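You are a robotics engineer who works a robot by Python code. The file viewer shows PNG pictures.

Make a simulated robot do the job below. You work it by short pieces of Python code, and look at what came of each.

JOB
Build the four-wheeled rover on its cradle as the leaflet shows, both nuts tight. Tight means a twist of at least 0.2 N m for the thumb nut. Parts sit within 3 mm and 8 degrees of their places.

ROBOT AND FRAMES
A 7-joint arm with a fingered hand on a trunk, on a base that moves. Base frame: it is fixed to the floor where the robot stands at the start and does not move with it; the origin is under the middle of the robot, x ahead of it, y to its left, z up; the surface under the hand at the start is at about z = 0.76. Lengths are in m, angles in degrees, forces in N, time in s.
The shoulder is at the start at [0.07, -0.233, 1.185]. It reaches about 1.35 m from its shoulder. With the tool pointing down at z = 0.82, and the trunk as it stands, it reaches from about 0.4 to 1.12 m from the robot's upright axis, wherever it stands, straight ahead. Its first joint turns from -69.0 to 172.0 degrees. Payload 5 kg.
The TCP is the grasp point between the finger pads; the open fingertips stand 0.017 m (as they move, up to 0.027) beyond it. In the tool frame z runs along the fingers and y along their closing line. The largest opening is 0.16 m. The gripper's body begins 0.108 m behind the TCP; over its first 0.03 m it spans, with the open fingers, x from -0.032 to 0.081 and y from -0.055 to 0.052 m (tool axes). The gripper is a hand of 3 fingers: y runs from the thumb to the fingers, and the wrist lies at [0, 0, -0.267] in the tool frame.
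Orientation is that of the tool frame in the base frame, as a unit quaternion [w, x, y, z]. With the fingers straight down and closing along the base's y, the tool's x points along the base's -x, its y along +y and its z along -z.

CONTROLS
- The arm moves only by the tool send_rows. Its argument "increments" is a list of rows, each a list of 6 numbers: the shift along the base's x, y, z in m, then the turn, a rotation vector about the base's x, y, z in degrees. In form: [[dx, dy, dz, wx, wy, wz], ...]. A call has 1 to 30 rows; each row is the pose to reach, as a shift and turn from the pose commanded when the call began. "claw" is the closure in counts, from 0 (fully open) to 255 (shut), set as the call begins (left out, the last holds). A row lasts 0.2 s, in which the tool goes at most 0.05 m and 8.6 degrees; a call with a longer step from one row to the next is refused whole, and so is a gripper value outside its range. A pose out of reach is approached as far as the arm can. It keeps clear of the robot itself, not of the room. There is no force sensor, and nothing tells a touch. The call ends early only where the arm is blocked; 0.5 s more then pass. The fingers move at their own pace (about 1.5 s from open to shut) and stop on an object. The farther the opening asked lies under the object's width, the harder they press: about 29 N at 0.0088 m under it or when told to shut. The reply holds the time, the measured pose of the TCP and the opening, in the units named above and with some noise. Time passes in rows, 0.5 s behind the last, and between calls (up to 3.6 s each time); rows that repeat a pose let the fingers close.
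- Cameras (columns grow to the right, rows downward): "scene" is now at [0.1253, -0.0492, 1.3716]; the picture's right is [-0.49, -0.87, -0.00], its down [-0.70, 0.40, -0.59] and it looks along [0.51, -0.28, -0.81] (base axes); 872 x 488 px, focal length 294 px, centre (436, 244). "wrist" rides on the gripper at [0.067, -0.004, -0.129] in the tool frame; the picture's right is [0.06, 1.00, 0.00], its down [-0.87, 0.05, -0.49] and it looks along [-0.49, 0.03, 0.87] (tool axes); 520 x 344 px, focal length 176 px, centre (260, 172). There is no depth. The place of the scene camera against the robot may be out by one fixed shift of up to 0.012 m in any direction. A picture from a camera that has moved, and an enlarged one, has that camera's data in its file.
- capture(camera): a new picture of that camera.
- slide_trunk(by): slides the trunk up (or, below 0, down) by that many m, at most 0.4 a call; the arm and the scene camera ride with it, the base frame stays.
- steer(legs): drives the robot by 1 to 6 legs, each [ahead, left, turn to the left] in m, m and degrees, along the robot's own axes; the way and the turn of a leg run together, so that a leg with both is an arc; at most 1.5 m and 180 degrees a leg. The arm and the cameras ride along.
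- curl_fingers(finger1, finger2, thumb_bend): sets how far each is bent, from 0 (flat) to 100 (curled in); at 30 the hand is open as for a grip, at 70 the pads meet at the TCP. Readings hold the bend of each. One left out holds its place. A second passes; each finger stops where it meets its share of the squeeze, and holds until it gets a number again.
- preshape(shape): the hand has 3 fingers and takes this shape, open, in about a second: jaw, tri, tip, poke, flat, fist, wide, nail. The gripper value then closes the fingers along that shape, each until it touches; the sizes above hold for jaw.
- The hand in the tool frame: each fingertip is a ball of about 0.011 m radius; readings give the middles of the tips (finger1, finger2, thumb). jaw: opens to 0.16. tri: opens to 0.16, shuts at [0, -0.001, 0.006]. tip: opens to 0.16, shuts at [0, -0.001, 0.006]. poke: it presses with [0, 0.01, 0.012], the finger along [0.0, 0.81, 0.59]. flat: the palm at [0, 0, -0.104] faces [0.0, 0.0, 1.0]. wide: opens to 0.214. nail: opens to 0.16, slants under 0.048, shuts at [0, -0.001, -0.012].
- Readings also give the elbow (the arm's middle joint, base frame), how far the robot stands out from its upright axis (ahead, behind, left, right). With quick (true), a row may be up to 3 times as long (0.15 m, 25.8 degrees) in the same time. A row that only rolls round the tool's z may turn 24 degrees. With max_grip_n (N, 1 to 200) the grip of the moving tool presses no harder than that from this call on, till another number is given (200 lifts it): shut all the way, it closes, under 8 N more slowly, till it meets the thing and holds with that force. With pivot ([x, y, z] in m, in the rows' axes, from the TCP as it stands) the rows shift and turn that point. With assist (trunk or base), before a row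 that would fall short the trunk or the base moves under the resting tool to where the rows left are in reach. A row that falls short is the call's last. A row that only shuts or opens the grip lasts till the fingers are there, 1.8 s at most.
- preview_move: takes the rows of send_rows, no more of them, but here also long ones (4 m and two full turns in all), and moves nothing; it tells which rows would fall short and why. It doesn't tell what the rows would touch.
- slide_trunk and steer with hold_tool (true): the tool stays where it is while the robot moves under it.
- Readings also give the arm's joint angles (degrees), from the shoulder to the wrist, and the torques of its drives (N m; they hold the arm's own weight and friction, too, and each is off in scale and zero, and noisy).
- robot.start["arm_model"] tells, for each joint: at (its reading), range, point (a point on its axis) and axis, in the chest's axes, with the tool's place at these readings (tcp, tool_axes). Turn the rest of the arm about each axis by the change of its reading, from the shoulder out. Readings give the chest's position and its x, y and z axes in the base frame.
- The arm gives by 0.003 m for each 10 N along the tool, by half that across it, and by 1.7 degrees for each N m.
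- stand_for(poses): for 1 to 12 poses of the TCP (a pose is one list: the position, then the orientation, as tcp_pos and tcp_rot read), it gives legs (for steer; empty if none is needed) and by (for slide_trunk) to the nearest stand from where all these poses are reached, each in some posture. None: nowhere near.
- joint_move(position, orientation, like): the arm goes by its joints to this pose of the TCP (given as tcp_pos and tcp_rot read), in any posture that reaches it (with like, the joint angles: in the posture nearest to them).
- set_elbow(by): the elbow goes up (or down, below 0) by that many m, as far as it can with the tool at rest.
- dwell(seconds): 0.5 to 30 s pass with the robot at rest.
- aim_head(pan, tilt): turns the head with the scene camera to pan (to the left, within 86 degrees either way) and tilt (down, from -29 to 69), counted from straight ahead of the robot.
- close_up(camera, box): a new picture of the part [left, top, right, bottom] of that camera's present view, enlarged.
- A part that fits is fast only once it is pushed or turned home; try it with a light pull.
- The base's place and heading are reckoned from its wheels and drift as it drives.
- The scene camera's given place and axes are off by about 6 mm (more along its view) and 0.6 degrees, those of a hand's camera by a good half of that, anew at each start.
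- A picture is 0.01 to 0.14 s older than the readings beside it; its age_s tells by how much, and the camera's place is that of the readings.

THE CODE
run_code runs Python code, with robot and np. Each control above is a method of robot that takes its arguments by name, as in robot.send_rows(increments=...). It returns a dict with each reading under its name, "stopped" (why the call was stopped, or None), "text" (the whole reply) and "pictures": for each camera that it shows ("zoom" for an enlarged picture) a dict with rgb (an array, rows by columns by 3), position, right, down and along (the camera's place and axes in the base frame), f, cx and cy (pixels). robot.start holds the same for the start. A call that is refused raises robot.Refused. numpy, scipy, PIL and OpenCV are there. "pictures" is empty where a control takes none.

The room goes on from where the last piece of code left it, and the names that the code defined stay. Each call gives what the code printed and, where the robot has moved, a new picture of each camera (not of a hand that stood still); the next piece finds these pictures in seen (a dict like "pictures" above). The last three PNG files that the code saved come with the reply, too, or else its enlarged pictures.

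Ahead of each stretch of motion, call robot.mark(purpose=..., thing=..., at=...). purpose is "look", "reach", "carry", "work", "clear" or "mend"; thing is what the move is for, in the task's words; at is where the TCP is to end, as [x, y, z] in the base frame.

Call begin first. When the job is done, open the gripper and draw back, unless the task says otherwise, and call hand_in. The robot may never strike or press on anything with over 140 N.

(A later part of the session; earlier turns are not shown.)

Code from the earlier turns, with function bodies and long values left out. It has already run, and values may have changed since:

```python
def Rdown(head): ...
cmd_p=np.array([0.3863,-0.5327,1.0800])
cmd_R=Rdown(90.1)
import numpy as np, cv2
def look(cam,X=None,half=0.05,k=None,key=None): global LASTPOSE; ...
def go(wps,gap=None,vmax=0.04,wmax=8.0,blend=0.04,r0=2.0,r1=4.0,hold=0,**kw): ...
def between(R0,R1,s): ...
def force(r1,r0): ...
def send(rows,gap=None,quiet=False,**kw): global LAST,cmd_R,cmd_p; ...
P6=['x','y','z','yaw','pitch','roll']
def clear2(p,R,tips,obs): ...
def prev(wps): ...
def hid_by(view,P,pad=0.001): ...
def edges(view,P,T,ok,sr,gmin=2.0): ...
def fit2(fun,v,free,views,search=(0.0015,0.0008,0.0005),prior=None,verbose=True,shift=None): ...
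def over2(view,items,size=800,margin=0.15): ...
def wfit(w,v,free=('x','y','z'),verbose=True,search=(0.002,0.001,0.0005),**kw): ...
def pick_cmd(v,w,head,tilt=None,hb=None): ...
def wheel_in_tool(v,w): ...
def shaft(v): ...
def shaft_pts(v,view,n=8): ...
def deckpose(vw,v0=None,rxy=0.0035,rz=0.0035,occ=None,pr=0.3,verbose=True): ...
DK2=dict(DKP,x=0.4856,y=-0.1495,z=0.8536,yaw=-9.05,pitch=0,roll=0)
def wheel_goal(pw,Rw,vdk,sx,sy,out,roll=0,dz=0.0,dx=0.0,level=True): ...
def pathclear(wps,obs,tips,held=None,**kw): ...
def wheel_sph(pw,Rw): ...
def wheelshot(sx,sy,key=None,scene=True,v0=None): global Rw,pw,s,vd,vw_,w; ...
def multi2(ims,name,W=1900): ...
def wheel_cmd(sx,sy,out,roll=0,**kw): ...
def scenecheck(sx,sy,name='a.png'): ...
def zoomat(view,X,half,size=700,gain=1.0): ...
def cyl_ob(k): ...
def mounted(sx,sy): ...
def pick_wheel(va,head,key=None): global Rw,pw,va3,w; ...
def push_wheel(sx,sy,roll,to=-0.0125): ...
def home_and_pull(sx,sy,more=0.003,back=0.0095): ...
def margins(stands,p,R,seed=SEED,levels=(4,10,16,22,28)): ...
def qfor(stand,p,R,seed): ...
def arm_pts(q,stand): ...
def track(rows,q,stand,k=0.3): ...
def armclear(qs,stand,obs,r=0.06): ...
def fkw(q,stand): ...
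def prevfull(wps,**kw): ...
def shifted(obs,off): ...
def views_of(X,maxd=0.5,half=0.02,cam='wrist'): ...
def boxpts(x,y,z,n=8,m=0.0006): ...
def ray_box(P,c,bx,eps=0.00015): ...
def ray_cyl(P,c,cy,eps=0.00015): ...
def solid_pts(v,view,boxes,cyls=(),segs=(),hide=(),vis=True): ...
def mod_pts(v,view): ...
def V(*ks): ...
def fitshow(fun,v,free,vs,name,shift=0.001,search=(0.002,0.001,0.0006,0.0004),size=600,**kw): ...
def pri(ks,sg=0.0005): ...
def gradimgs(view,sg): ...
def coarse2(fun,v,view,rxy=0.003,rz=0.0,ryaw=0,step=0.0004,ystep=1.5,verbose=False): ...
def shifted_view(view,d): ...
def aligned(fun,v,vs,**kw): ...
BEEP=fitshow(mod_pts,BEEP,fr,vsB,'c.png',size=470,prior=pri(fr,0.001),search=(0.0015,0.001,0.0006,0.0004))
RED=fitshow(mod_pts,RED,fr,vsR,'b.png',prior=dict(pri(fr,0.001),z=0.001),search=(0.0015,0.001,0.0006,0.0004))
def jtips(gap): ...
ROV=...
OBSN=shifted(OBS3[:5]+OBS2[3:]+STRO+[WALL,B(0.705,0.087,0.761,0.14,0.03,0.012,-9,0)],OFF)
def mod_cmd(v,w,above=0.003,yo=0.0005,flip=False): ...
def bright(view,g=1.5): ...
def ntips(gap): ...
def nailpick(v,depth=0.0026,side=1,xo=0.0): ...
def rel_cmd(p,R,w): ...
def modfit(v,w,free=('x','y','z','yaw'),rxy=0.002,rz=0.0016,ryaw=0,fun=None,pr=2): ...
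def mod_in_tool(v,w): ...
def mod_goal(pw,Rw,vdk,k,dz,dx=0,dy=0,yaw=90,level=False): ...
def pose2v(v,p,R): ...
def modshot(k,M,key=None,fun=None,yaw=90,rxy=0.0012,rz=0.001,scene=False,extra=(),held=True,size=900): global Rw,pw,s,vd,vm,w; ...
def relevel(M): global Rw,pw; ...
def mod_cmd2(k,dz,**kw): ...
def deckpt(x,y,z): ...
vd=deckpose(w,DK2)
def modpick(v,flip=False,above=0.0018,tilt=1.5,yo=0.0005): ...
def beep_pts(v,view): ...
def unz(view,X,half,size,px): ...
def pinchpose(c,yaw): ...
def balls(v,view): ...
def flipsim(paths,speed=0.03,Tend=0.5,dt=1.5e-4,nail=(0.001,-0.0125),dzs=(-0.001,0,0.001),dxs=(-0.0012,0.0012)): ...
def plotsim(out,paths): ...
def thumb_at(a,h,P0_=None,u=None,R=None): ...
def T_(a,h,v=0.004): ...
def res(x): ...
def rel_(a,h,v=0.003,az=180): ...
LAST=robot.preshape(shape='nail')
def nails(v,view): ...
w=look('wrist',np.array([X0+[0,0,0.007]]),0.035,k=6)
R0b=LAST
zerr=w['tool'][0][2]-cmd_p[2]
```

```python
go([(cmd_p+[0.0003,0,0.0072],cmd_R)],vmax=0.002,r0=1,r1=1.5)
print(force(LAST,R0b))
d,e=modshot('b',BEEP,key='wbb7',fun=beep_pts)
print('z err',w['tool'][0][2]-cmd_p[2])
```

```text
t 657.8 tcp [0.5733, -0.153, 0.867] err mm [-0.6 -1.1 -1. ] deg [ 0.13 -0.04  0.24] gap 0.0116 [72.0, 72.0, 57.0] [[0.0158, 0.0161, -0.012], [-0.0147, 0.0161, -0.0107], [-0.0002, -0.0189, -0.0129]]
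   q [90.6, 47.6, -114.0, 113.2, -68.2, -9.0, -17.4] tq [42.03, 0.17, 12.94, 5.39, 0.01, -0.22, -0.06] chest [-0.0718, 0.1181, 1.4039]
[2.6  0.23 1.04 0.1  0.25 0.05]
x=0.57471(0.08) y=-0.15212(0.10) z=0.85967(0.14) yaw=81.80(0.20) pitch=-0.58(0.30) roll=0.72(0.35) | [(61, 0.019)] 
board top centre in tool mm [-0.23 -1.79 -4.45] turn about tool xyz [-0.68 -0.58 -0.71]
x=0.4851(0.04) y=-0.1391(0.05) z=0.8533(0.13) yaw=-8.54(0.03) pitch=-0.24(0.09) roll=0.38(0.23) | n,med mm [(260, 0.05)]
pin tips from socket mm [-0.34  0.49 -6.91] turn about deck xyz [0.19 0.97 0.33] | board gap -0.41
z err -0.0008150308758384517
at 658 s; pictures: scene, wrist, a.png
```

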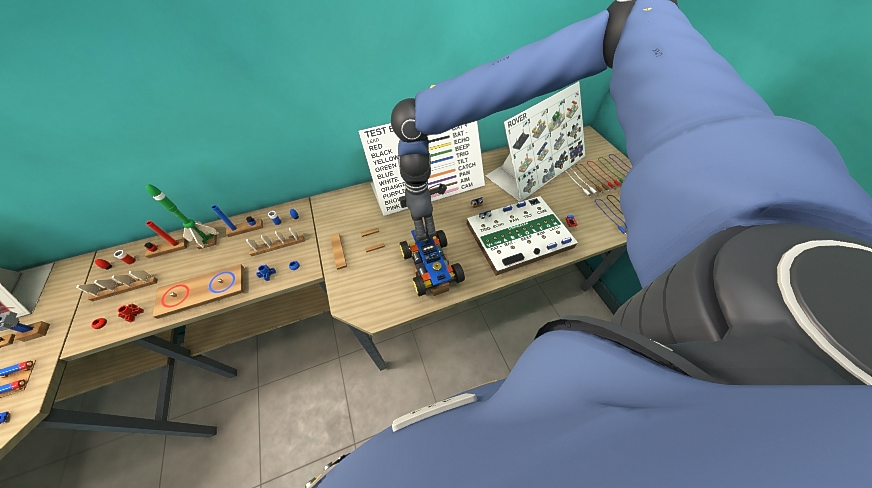

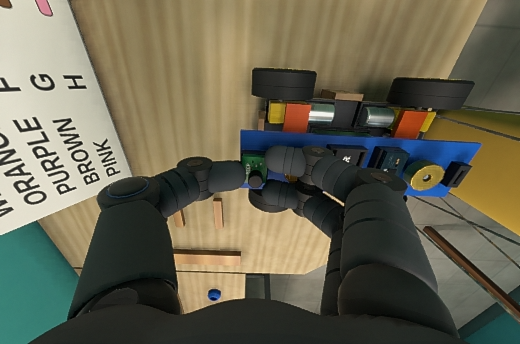

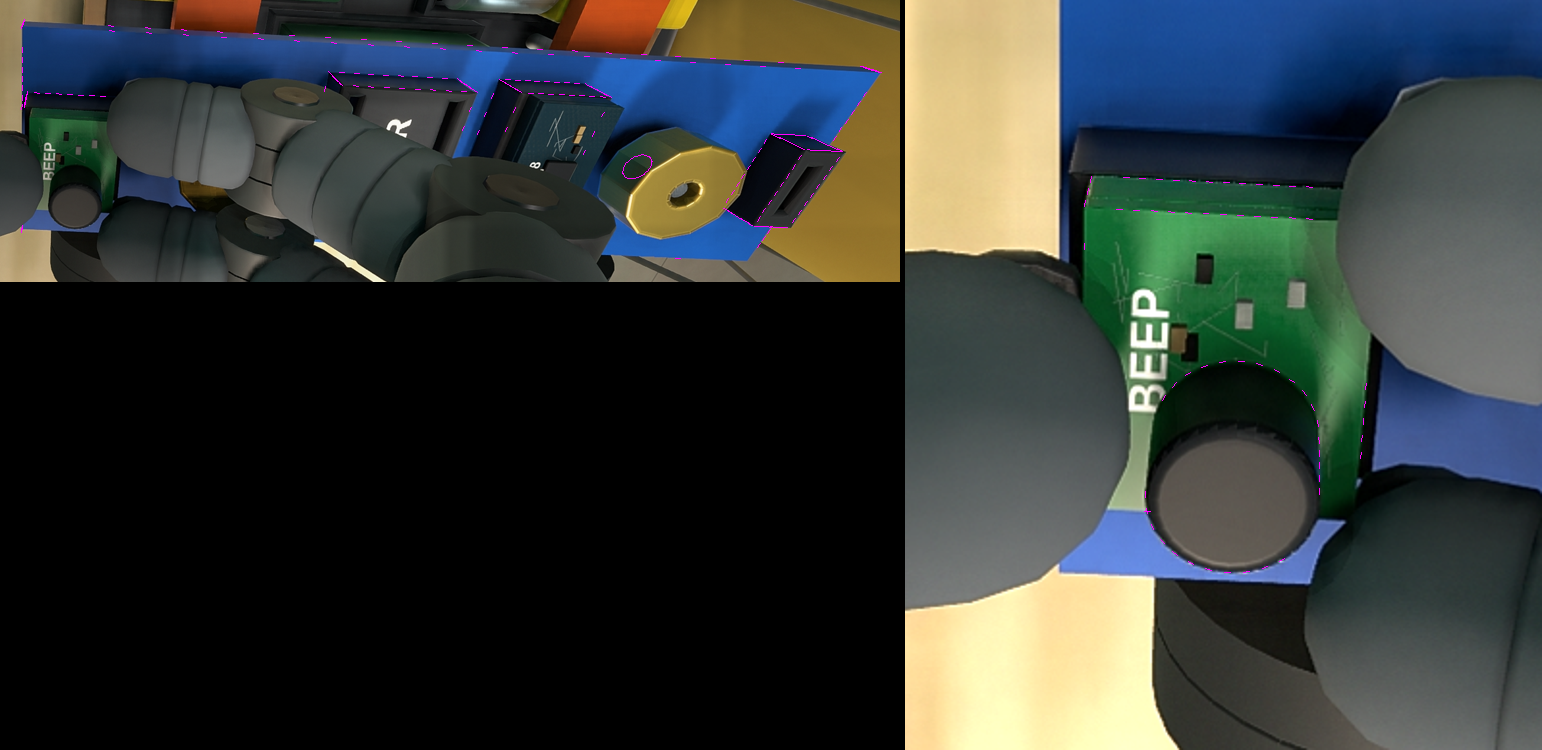

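```python
go([(cmd_p+[0,0,0.0013],cmd_R)],vmax=0.001,r0=1,r1=1)
print(force(LAST,R0b))
d,e=modshot('b',BEEP,key='wbb8',fun=beep_pts)
print('z err',w['tool'][0][2]-cmd_p[2])
```

```text
t 658.5 tcp [0.573, -0.1534, 0.8667] err mm [-0.9 -1.5 -2.6] deg [ 0.13 -0.04  0.24] gap 0.011 [72.0, 72.0, 57.0] [[0.0145, 0.0156, -0.0111], [-0.0147, 0.0144, -0.0108], [0.0002, -0.0198, -0.0122]]
   q [90.6, 47.6, -114.0, 113.3, -68.3, -9.0, -17.3] tq [43.81, -0.69, 15.56, 5.01, 0.51, -0.34, -0.23] chest [-0.0715, 0.118, 1.404]
[ 0.93 -0.79 -2.06  0.07  0.11 -0.1 ]
x=0.57541(0.08) y=-0.15228(0.11) z=0.86010(0.15) yaw=81.72(0.20) pitch=-0.73(0.28) roll=0.66(0.33) | [(64, 0.02)] 
board top centre in tool mm [-0.2  -2.02 -4.24] turn about tool xyz [-0.6  -0.7  -0.63]
x=0.4857(0.04) y=-0.1392(0.05) z=0.8538(0.13) yaw=-8.57(0.03) pitch=-0.22(0.09) roll=0.43(0.24) | n,med mm [(261, 0.06)]
pin tips from socket mm [-0.31  0.48 -6.95] turn about deck xyz [0.3  0.89 0.29] | board gap -0.45
z err -0.0014755142889480988
at 659 s; pictures: scene, wrist, a.png
```

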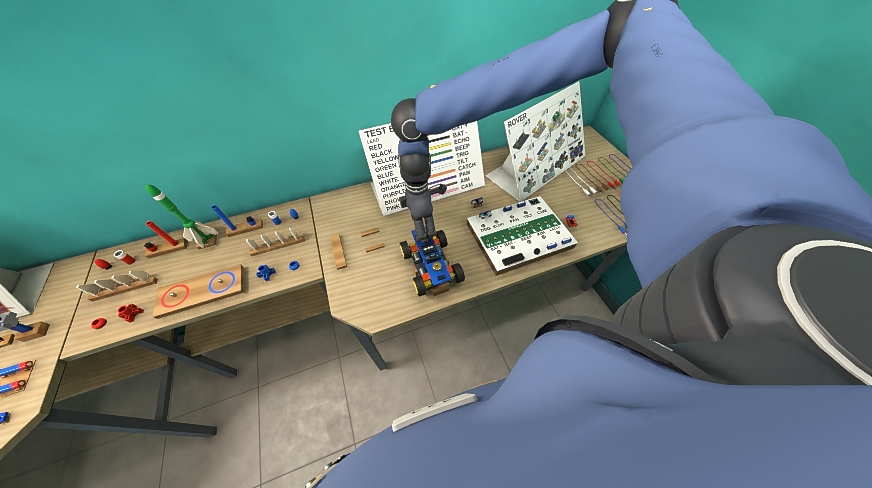

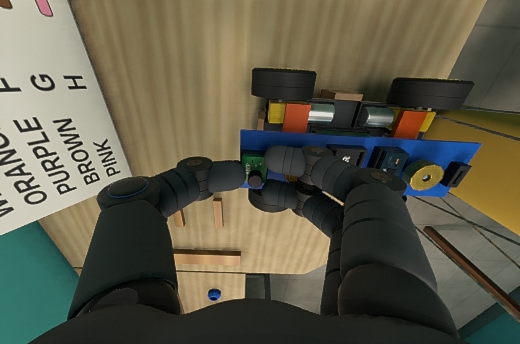

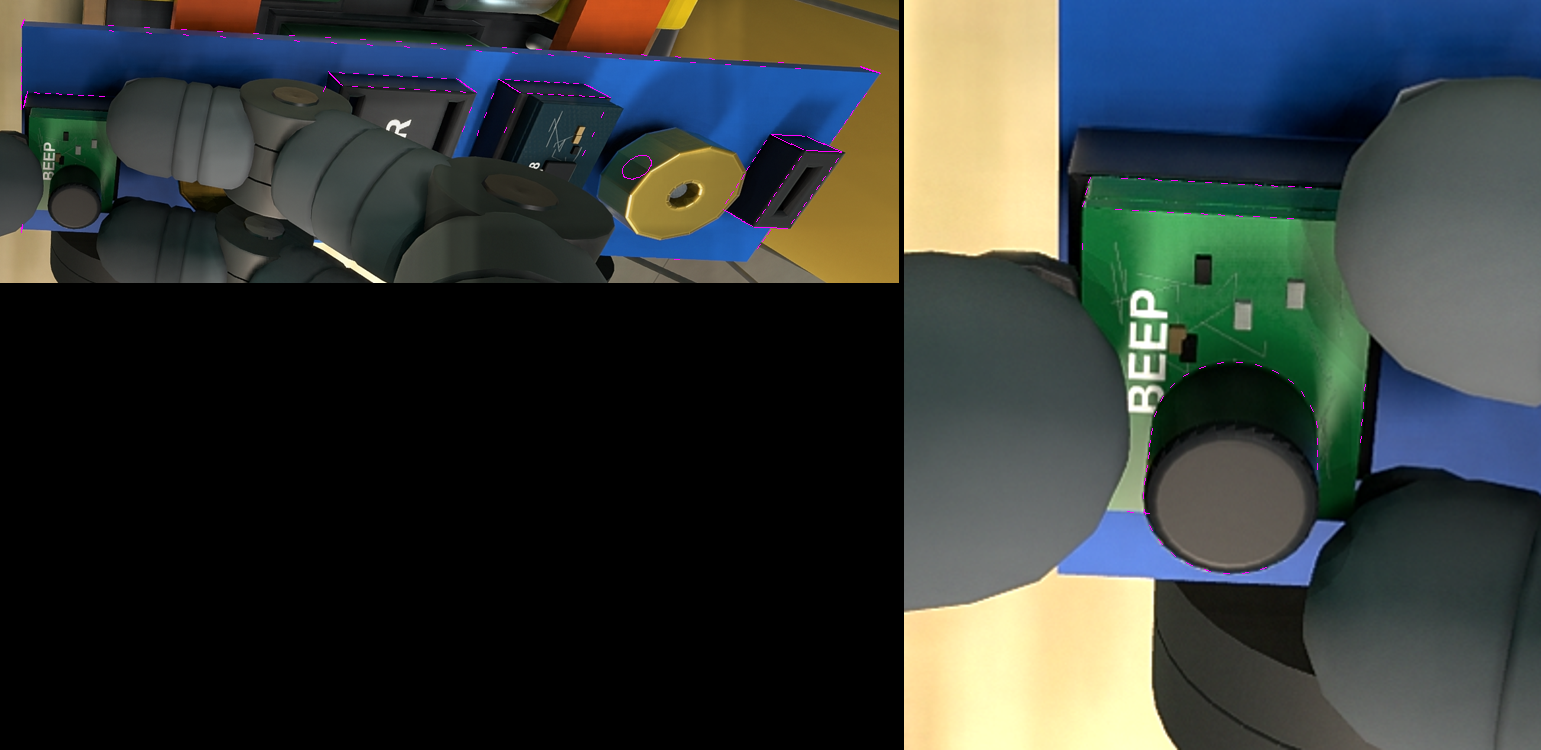

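```python
vdB=dict(vd); XRD=np.array([RED['x'],RED['y'],0.772])
s=look('scene',np.array([XRD]),0.09,k=6)
multi2([zoomat(s,XRD,0.09,900,1.2),over2(bright(s),[(mod_pts,RED)],800,0.5)],'a.png')
for nm,hd,g in (('long',RED['yaw']+90,0.034),('ends',RED['yaw']+180,0.047)):
    p=np.array([RED['x'],RED['y'],0.7685]); print(nm,clear2(p,Rdown(hd),ntips(g),OBSN))
RR=Rdown(RED['yaw']+180); pR=np.array([RED['x'],RED['y'],0.7685])
wps=[(cmd_p+[0,0,0.03],cmd_R,0.015),(np.array([0.55,-0.25,0.925]),between(cmd_R,RR,0.2)),(np.array([0.43,-0.62,0.89]),between(cmd_R,RR,0.9)),(pR+[0,0,0.06],RR),(pR+[0,0,0.03],RR,0.02)]
print(pathclear(wps,ROV+OBSN,ntips(0.047),blend=0.02).min(0)); print(prevfull(wps+[(pR,RR)]))
```

```text
long [-12, 190, 121, 180, 127, 230, 131, 274, 584, 601, 576, 724]
ends [11, 255, 188, 208, 146, 279, 116, 289, 644, 664, 603, 777]
[ 39  -1  94  93  43  41  23  92  93 122 115 147 113 136 152 169 294 266]
(22, 'every row is in reach')
at 659 s; pictures: scene, wrist, a.png
```

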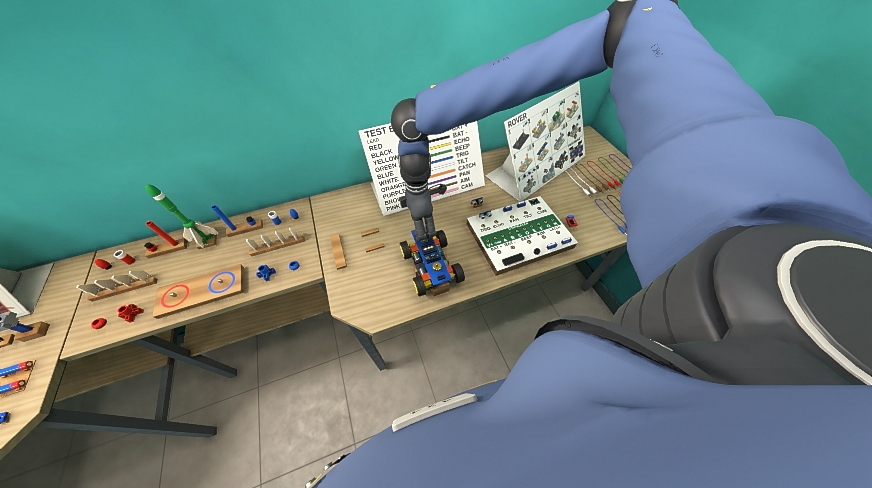

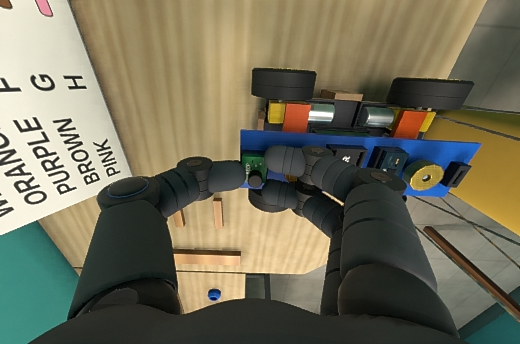

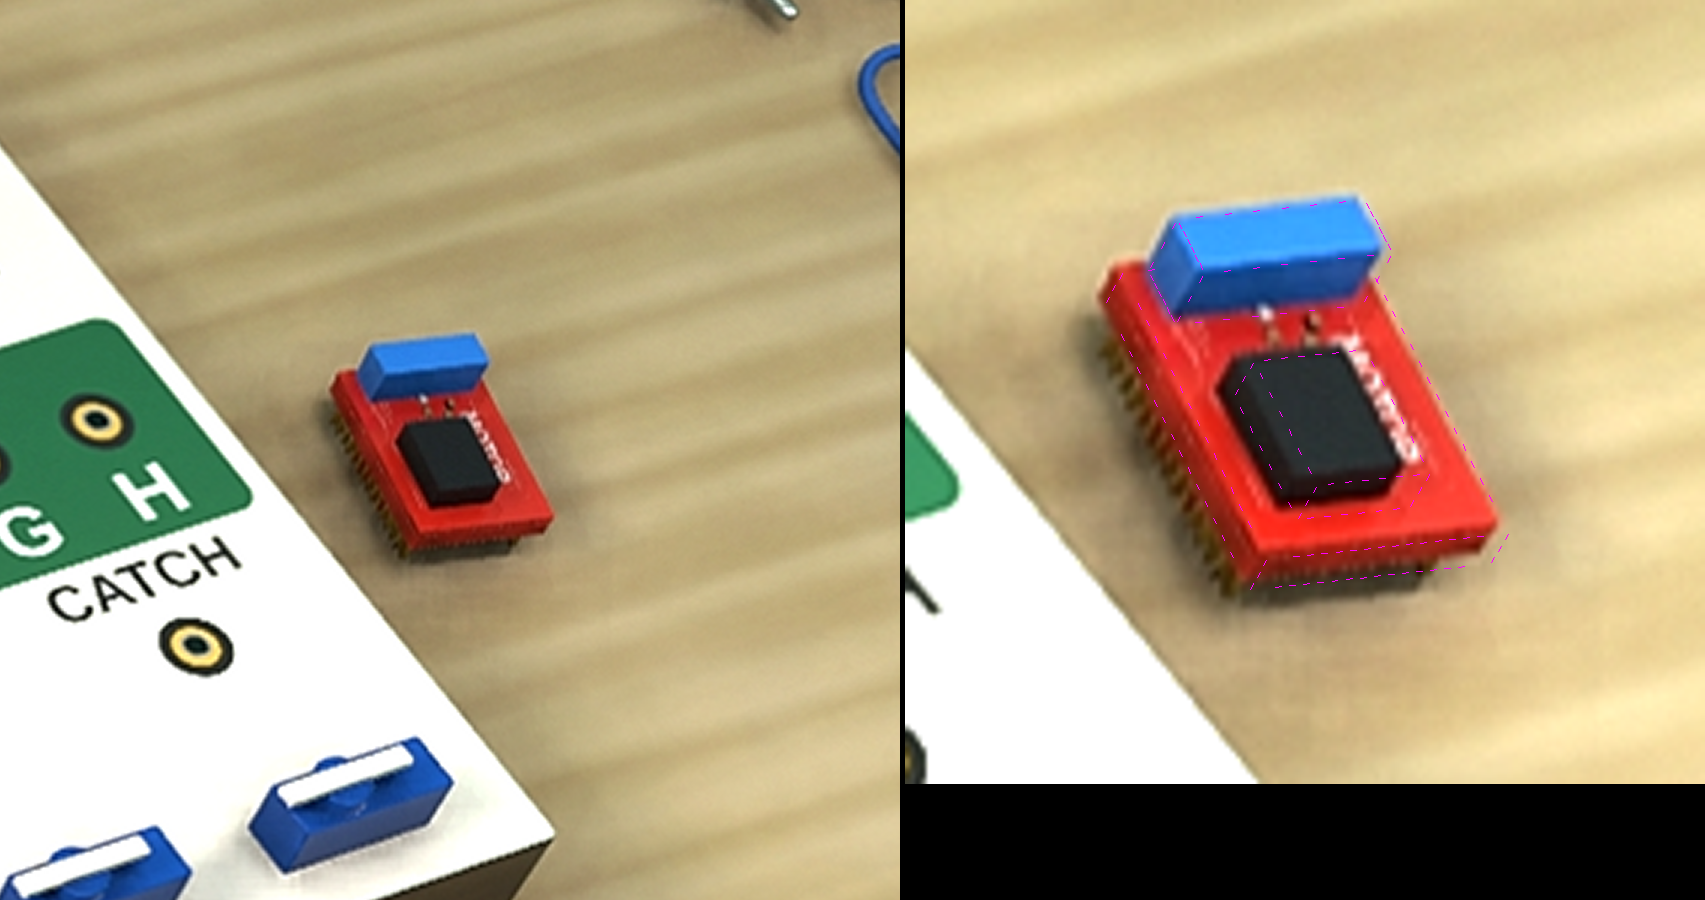

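```python
robot.mark(purpose='clear',thing='BEEP module',at=[float(x) for x in cmd_p+[0,0,0.03]])
go([(cmd_p+[0,0,-0.0015],cmd_R)],gap=0.021,vmax=0.002,r0=1,r1=1,hold=1,quiet=True)
go([(cmd_p+[0,0,0.024],cmd_R)],vmax=0.012,r0=1.5,r1=1,quiet=True)
d,e=modshot('b',BEEP,key='wbb9',fun=beep_pts,held=False)
```

```text
x=0.4852(0.04) y=-0.1399(0.06) z=0.8540(0.15) yaw=-8.67(0.03) pitch=-0.34(0.10) roll=0.19(0.21) | n,med mm [(266, 0.05)]
x=0.57511(0.05) y=-0.15315(0.09) z=0.86058(0.15) yaw=81.14(0.13) pitch=-0.44(0.26) roll=-0.29(0.23) | [(104, 0.033)] 
pin tips from socket mm [-0.06  0.45 -6.8 ] turn about deck xyz [ 0.25  0.04 -0.19] | board gap -0.30
at 661 s; pictures: scene, wrist, a.png
```

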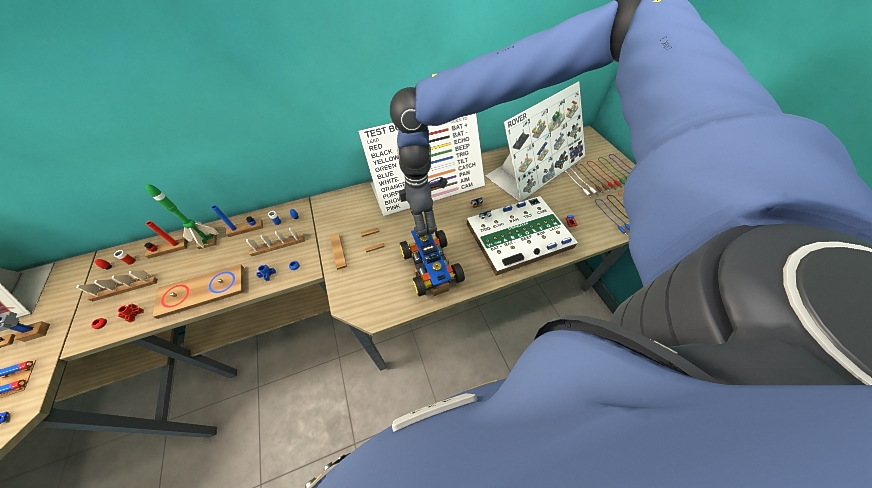

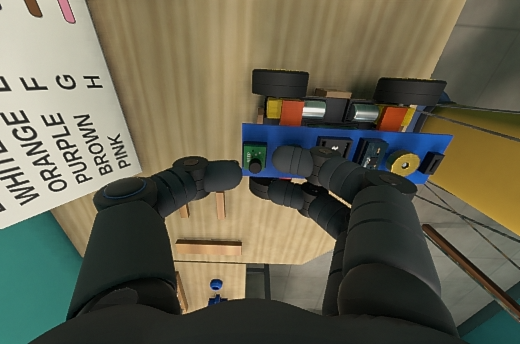

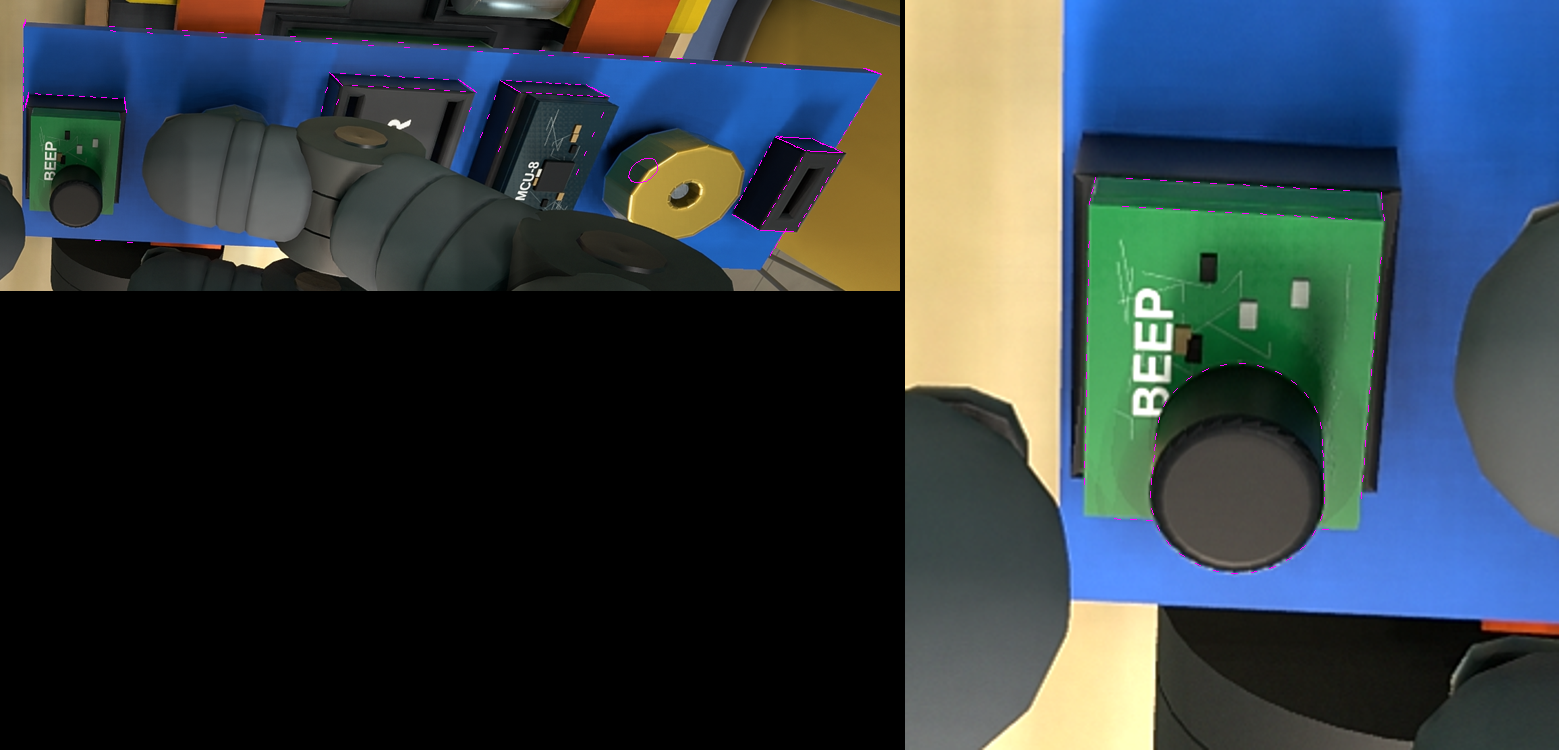

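```python
pR=np.array([RED['x']+0.0007,RED['y']+0.001,0.7685])
robot.mark(purpose='reach',thing='MOTOR module',at=[float(x) for x in pR])
wps=[(cmd_p+[-0.004,-0.025,0.018],between(cmd_R,RR,0.05)),(np.array([0.53,-0.30,0.91]),between(cmd_R,RR,0.3)),(np.array([0.425,-0.63,0.875]),between(cmd_R,RR,0.9)),(pR+[0,0,0.055],RR),(pR+[0,0,0.024],RR,0.02)]
c=pathclear(wps,ROV+OBSN,ntips(0.046),blend=0.02); print(c.min(0))
go(wps,gap=0.045,max_grip_n=30,blend=0.02)
w=look('wrist',np.array([XRD]),0.05,k=6,key='wr1')
vR=modfit(dict(RED,z=0.7603),w,('x','y','yaw'),rxy=0.004,rz=0,ryaw=3)
w0=dict(w,sph=[(np.array([0,0,0.]),0.001)])
multi2([over2(bright(w0),[(mod_pts,vR)],1000,0.4),zoomat(w,XRD,0.04,880,1.5)],'a.png')
```

```text
[ 63  23 107 110  59  63  19  82  82 110 103 139 111 144 173 189 295 281]
t 665.7 tcp [0.4071, -0.6757, 0.7912] err mm [-0.4 -2.  -1.3] deg [0.25 0.03 0.33] gap 0.0433 [63.0, 63.0, 50.0] [[0.0146, 0.0335, -0.0123], [-0.0151, 0.0336, -0.0124], [0.0, -0.0337, -0.0138]]
   q [85.2, 87.8, -117.5, 92.9, -57.8, -2.0, -63.8] tq [18.0, 4.93, 13.64, 3.18, 0.07, -0.41, -0.19] chest [-0.0742, 0.1149, 1.4078]
x=0.40695(0.02) y=-0.67581(0.01) yaw=-21.55(0.06) | [(109, 0.041)]
at 666 s; pictures: scene, wrist, a.png
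```

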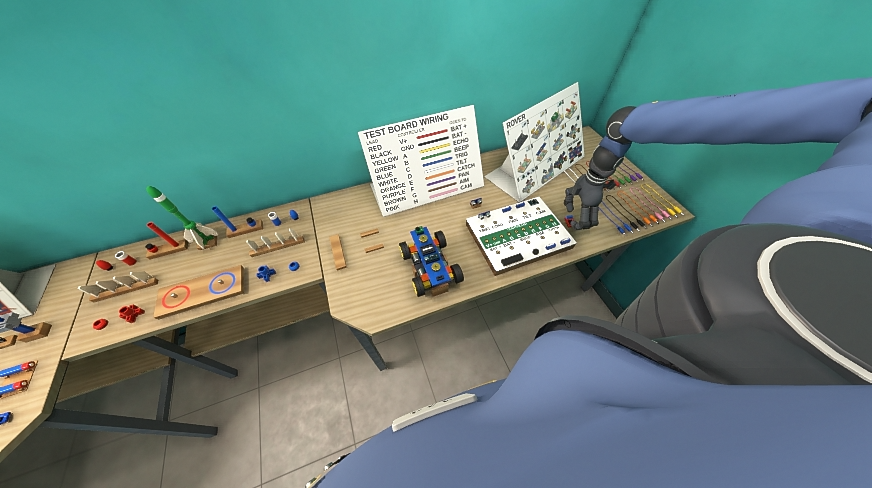

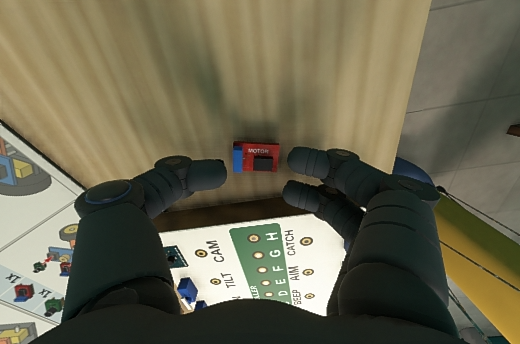

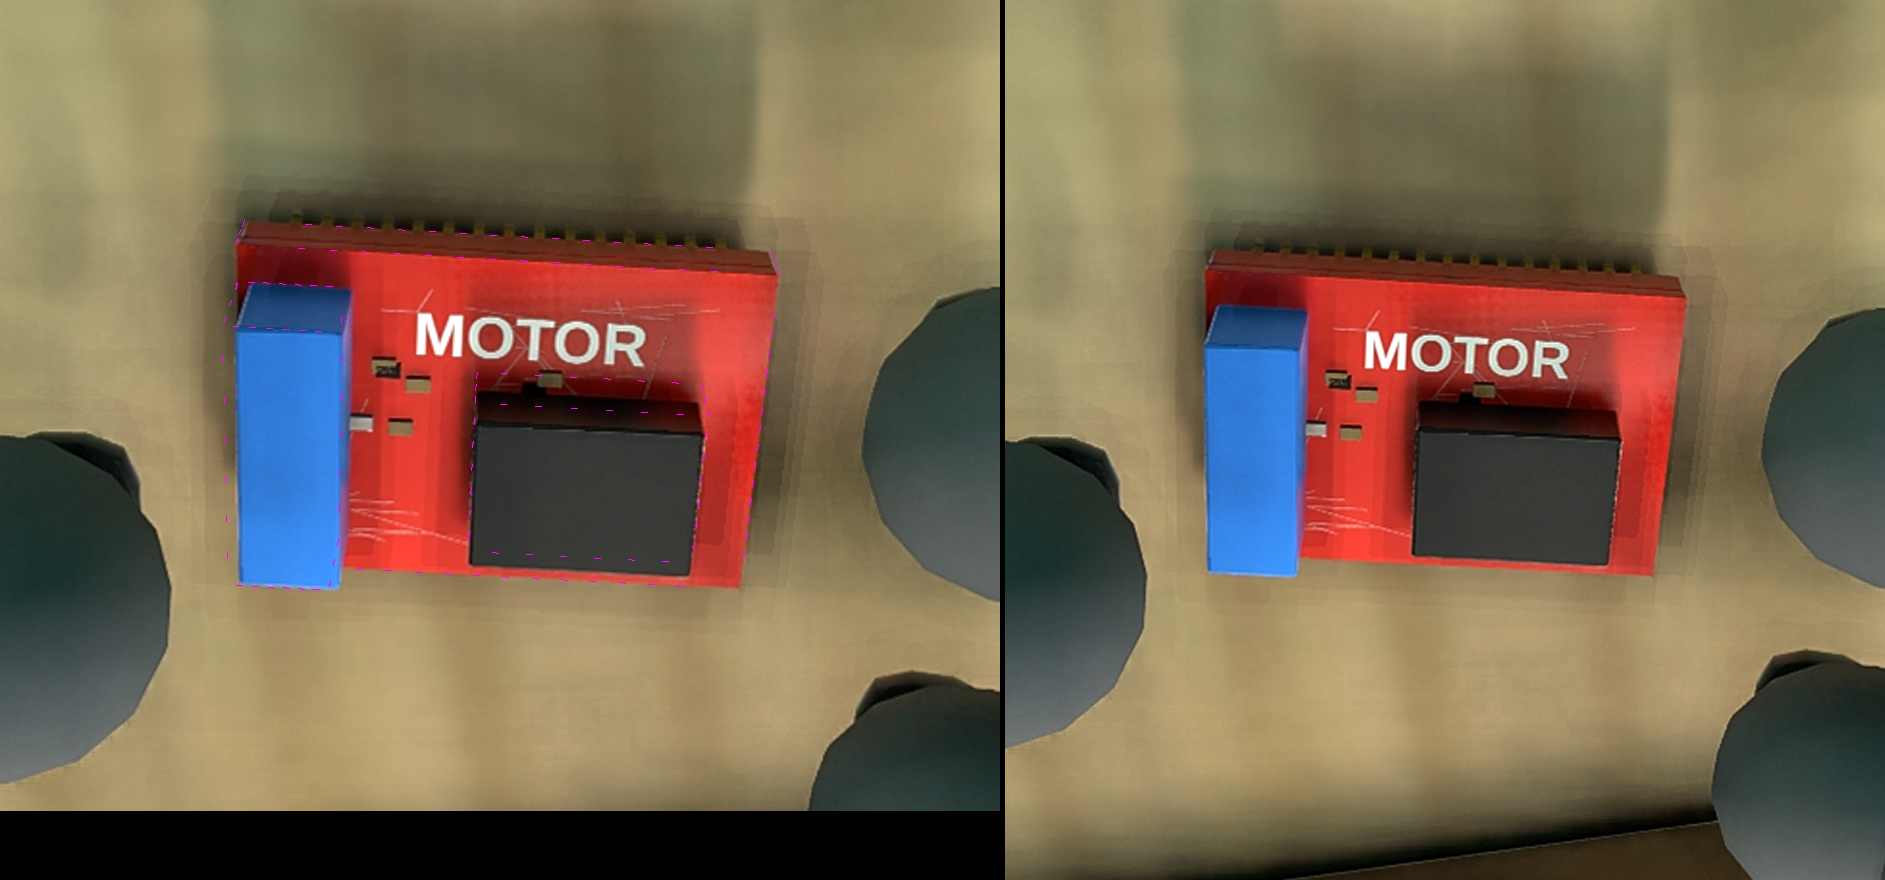

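```python
v=dict(vR,ax=0.016,by=0.003,bx=-0.007)
v=fit2(mod_pts,v,['x','y','z','yaw','ax','al','ay','bx','by','bl','bw'],[w],search=(0.0006,0.0004,0.0003))
v=fit2(mod_pts,v,['x','y','z','yaw','ax','al','ah','aw','bx','by','bl','bw','bh'],[w],search=(0.0004,0.0003))
vR=v; mod_in_tool(vR,w)
multi2([over2(bright(w0),[(mod_pts,vR)],1000,0.3)],'a.png'); print(robot.start['arm_model'][1] if isinstance(robot.start['arm_model'],list) else [j['range'] for j in robot.start['arm_model']['joints']])
```

```text
x=0.40699(0.02) y=-0.67581(0.04) z=0.76026(0.10) yaw=-21.63(0.07) ax=0.01591(0.03) al=0.00786(0.04) ay=0.00006(0.04) bx=-0.00702(0.03) by=0.00352(0.03) bl=0.01779(0.04) bw=0.01256(0.05) | [(144, 0.024)] 
x=0.40698(0.02) y=-0.67583(0.04) z=0.76028(0.10) yaw=-21.67(0.06) ax=0.01590(0.03) al=0.00785(0.04) ah=0.00910(0.08) aw=0.02174(0.06) bx=-0.00699(0.03) by=0.00334(0.06) bl=0.01774(0.05) bw=0.01248(0.06) bh=0.00640(0.13) | [(145, 0.022)] 
board top centre in tool mm [ 0.   -1.42 18.83] turn about tool xyz [ 0.16  0.09 -0.  ]
Traceback (most recent call last):
  File "code324", line 6, in <module>
    multi2([over2(bright(w0),[(mod_pts,vR)],1000,0.3)],'a.png'); print(robot.start['arm_model'][1] if isinstance(robot.start['arm_model'],list) else [j['range'] for j in robot.start['arm_model']['joints']])
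                                                                                                                                                                          ~~~~~~~~~~~~~~~~~~~~~~~~^^^^^^^^^^
KeyError: 'joints'
at 666 s; pictures: a.png
```

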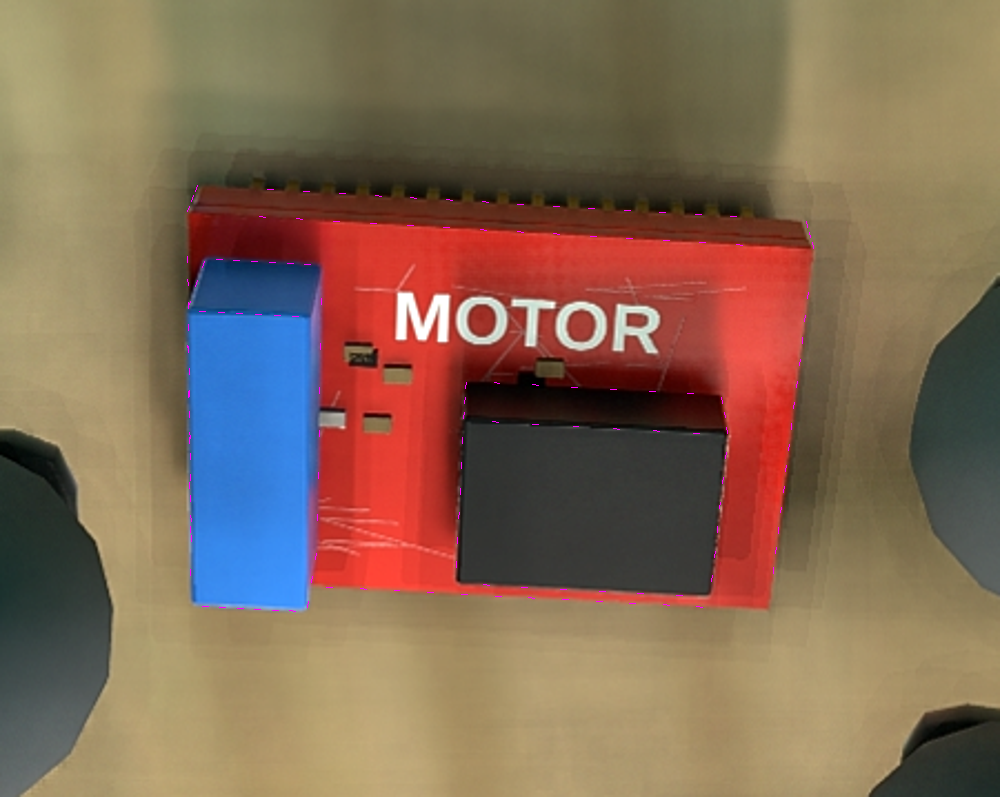

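```python
RED={k:float(vR[k]) for k in vR}
RK=Rdown(vR['yaw']+180); pK=np.array([vR['x'],vR['y'],vR['z']+vR['hp']+vR['T']-0.0042])-RK[:,1]*0.0002
p,R=rel_cmd(pK,RK,w); print(p-cmd_p)
go([(p+[0,0,0.014],R),(p,R,0.005)],vmax=0.008,blend=0.002,r1=2.5)
w=look('wrist',np.array([XRD]),0.045,k=6,key='wr2')
vR=modfit(vR,w,('x','y','z','yaw'),rxy=0.002,rz=0.001); mod_in_tool(vR,w)
w0=dict(w,sph=[(np.array([0,0,0.]),0.001)])
multi2([over2(bright(w0),[(mod_pts,vR),(nails,dict(tips=ntips(0.045)))],1200,0.2)],'a.png')
```

```text
[ 0.0015 -0.0006 -0.023 ]
t 667.2 tcp [0.4086, -0.6752, 0.7679] err mm [-0.3 -1.  -1.6] deg [0.3  0.08 0.33] gap 0.0433 [63.0, 63.0, 50.0] [[0.0146, 0.0335, -0.0123], [-0.0151, 0.0336, -0.0124], [0.0, -0.0337, -0.0138]]
   q [83.1, 86.3, -118.3, 91.4, -54.7, -1.6, -63.6] tq [17.28, 6.29, 13.08, 2.46, 0.01, -0.32, -0.06] chest [-0.0743, 0.1147, 1.4078]
x=0.40899(0.01) y=-0.67520(0.03) z=0.76033(0.07) yaw=-21.69(0.05) | [(142, 0.028)] 
board top centre in tool mm [ 0.15  0.23 -3.26] turn about tool xyz [ 0.09  0.14 -0.04]
at 667 s; pictures: scene, wrist, a.png
```

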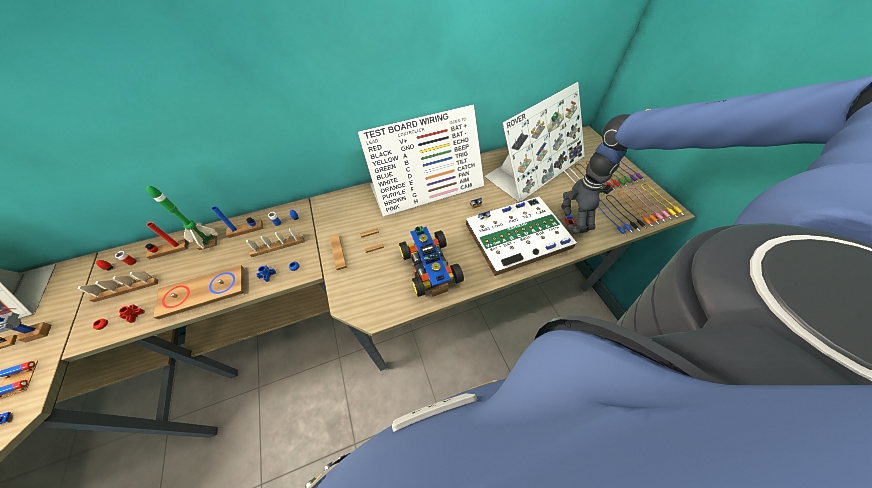

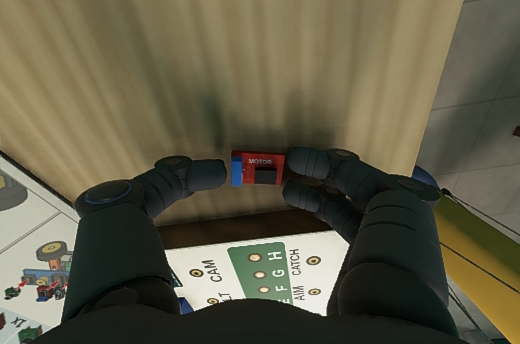

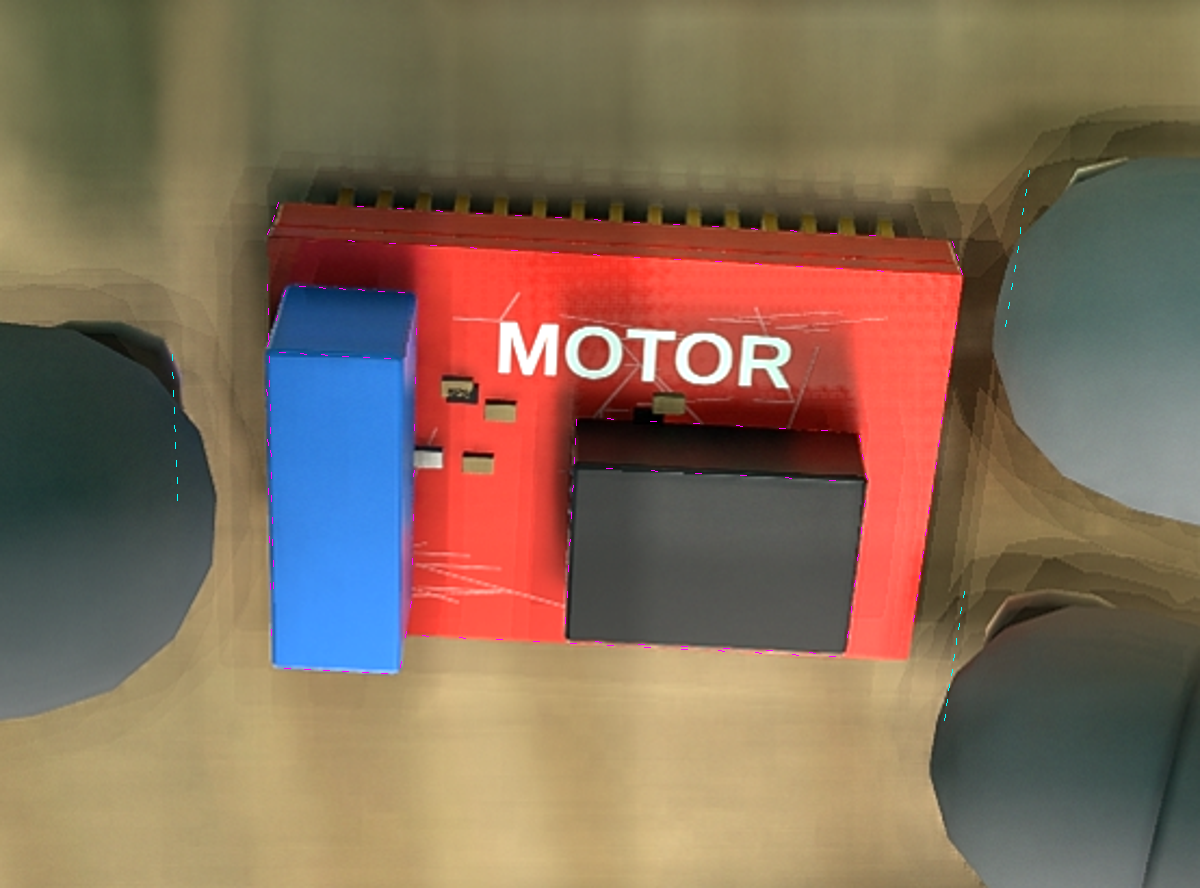

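```python
send([(cmd_p+[0,0,-0.0003],cmd_R)]*4,gap=0.025,max_grip_n=7)
w=look('wrist',np.array([XRD]),0.045,k=6,key='wr3')
vm=modfit(vR,w,P6,rxy=0.002,rz=0.001); pw,Rw,top=mod_in_tool(vm,w)
w0=dict(w,sph=[(np.array([0,0,0.]),0.001)]); s=look('scene',np.array([XRD]),0.06,k=6)
multi2([over2(bright(w0),[(mod_pts,vm)],1100,0.3),zoomat(s,XRD,0.05,780,1.4)],'a.png')
```

```text
t 668.4 tcp [0.4085, -0.6757, 0.7675] err mm [-0.4 -1.5 -1.7] deg [0.4  0.15 0.33] gap 0.0349 [66.0, 67.0, 51.0] [[0.0152, 0.028, -0.0116], [-0.015, 0.0263, -0.0121], [-0.0002, -0.0303, -0.0143]]
   q [83.0, 86.3, -118.3, 91.3, -54.7, -1.5, -63.6] tq [17.62, 6.56, 12.85, 2.3, 0.33, -0.24, -0.14] chest [-0.0744, 0.1149, 1.4078]
x=0.40973(0.05) y=-0.67620(0.07) z=0.76117(0.10) yaw=-22.32(0.14) pitch=-2.36(0.24) roll=-0.46(0.12) | [(95, 0.035)] 
board top centre in tool mm [ 0.22 -0.25 -4.59] turn about tool xyz [2.49 0.6  0.59]
at 668 s; pictures: scene, wrist, a.png
```

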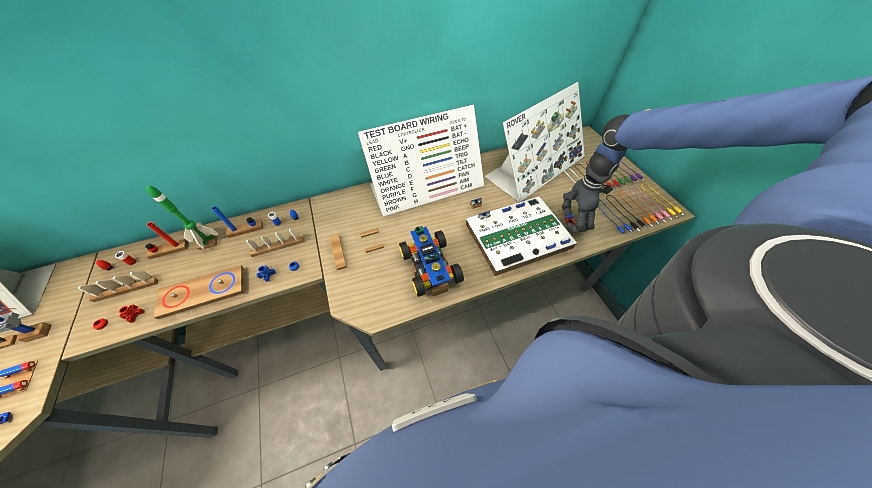

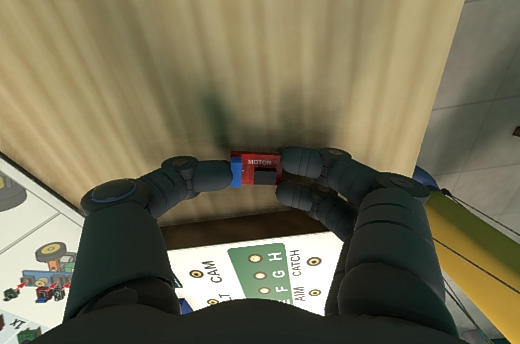

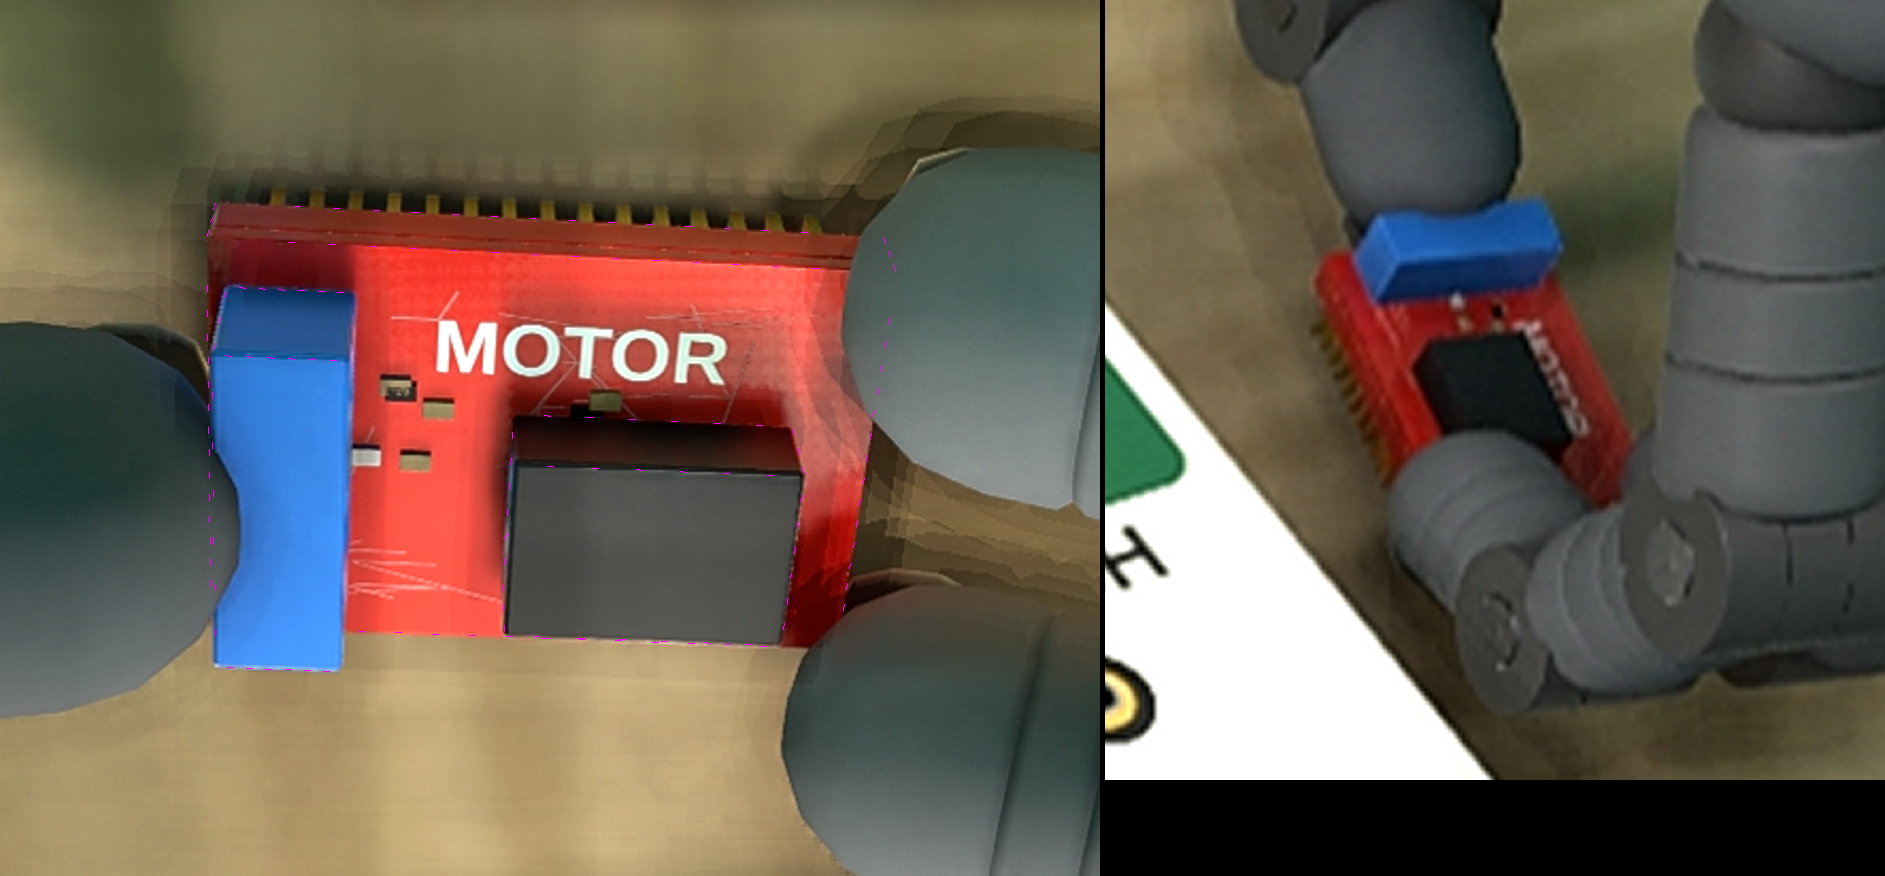

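```python
pg,Rg=mod_goal(pw,Rw,DK2,'r',0.0065,level=True)
robot.mark(purpose='carry',thing='MOTOR module',at=[float(x) for x in pg])
go([(cmd_p+[0,0,0.007],cmd_R)],vmax=0.004,r1=2,gap=0.025,max_grip_n=8)
w=look('wrist',np.array([XRD]),0.045,k=6,key='wr4'); tp,tR=w['tool']
vm=modfit(pose2v(RED,tp+tR@pw,tR@Rw),w,P6,rxy=0.0015,rz=0.0015); pw,Rw,top=mod_in_tool(vm,w)
w0=dict(w,sph=[(np.array([0,0,0.]),0.001)]); s=look('scene',np.array([XRD]),0.06,k=6)
multi2([over2(bright(w0),[(mod_pts,vm)],1100,0.3),zoomat(s,XRD,0.05,780,1.4)],'a.png')
```

```text
t 669.7 tcp [0.4083, -0.6749, 0.7769] err mm [-0.6 -0.7  0.7] deg [0.21 0.02 0.33] gap 0.0343 [66.0, 67.0, 51.0] [[0.0155, 0.0272, -0.0125], [-0.015, 0.0263, -0.0121], [-0.0002, -0.0303, -0.0143]]
   q [83.3, 86.8, -117.7, 91.8, -55.5, -1.7, -63.7] tq [17.48, 6.14, 13.49, 2.87, 0.15, -0.35, -0.21] chest [-0.0741, 0.1147, 1.4078]
x=0.40769(0.05) y=-0.67532(0.08) z=0.76756(0.10) yaw=-22.50(0.15) pitch=-2.44(0.26) roll=-0.73(0.12) | [(94, 0.036)] 
board top centre in tool mm [ 0.17 -0.34 -4.46] turn about tool xyz [2.55 0.9  0.77]
at 670 s; pictures: scene, wrist, a.png
```

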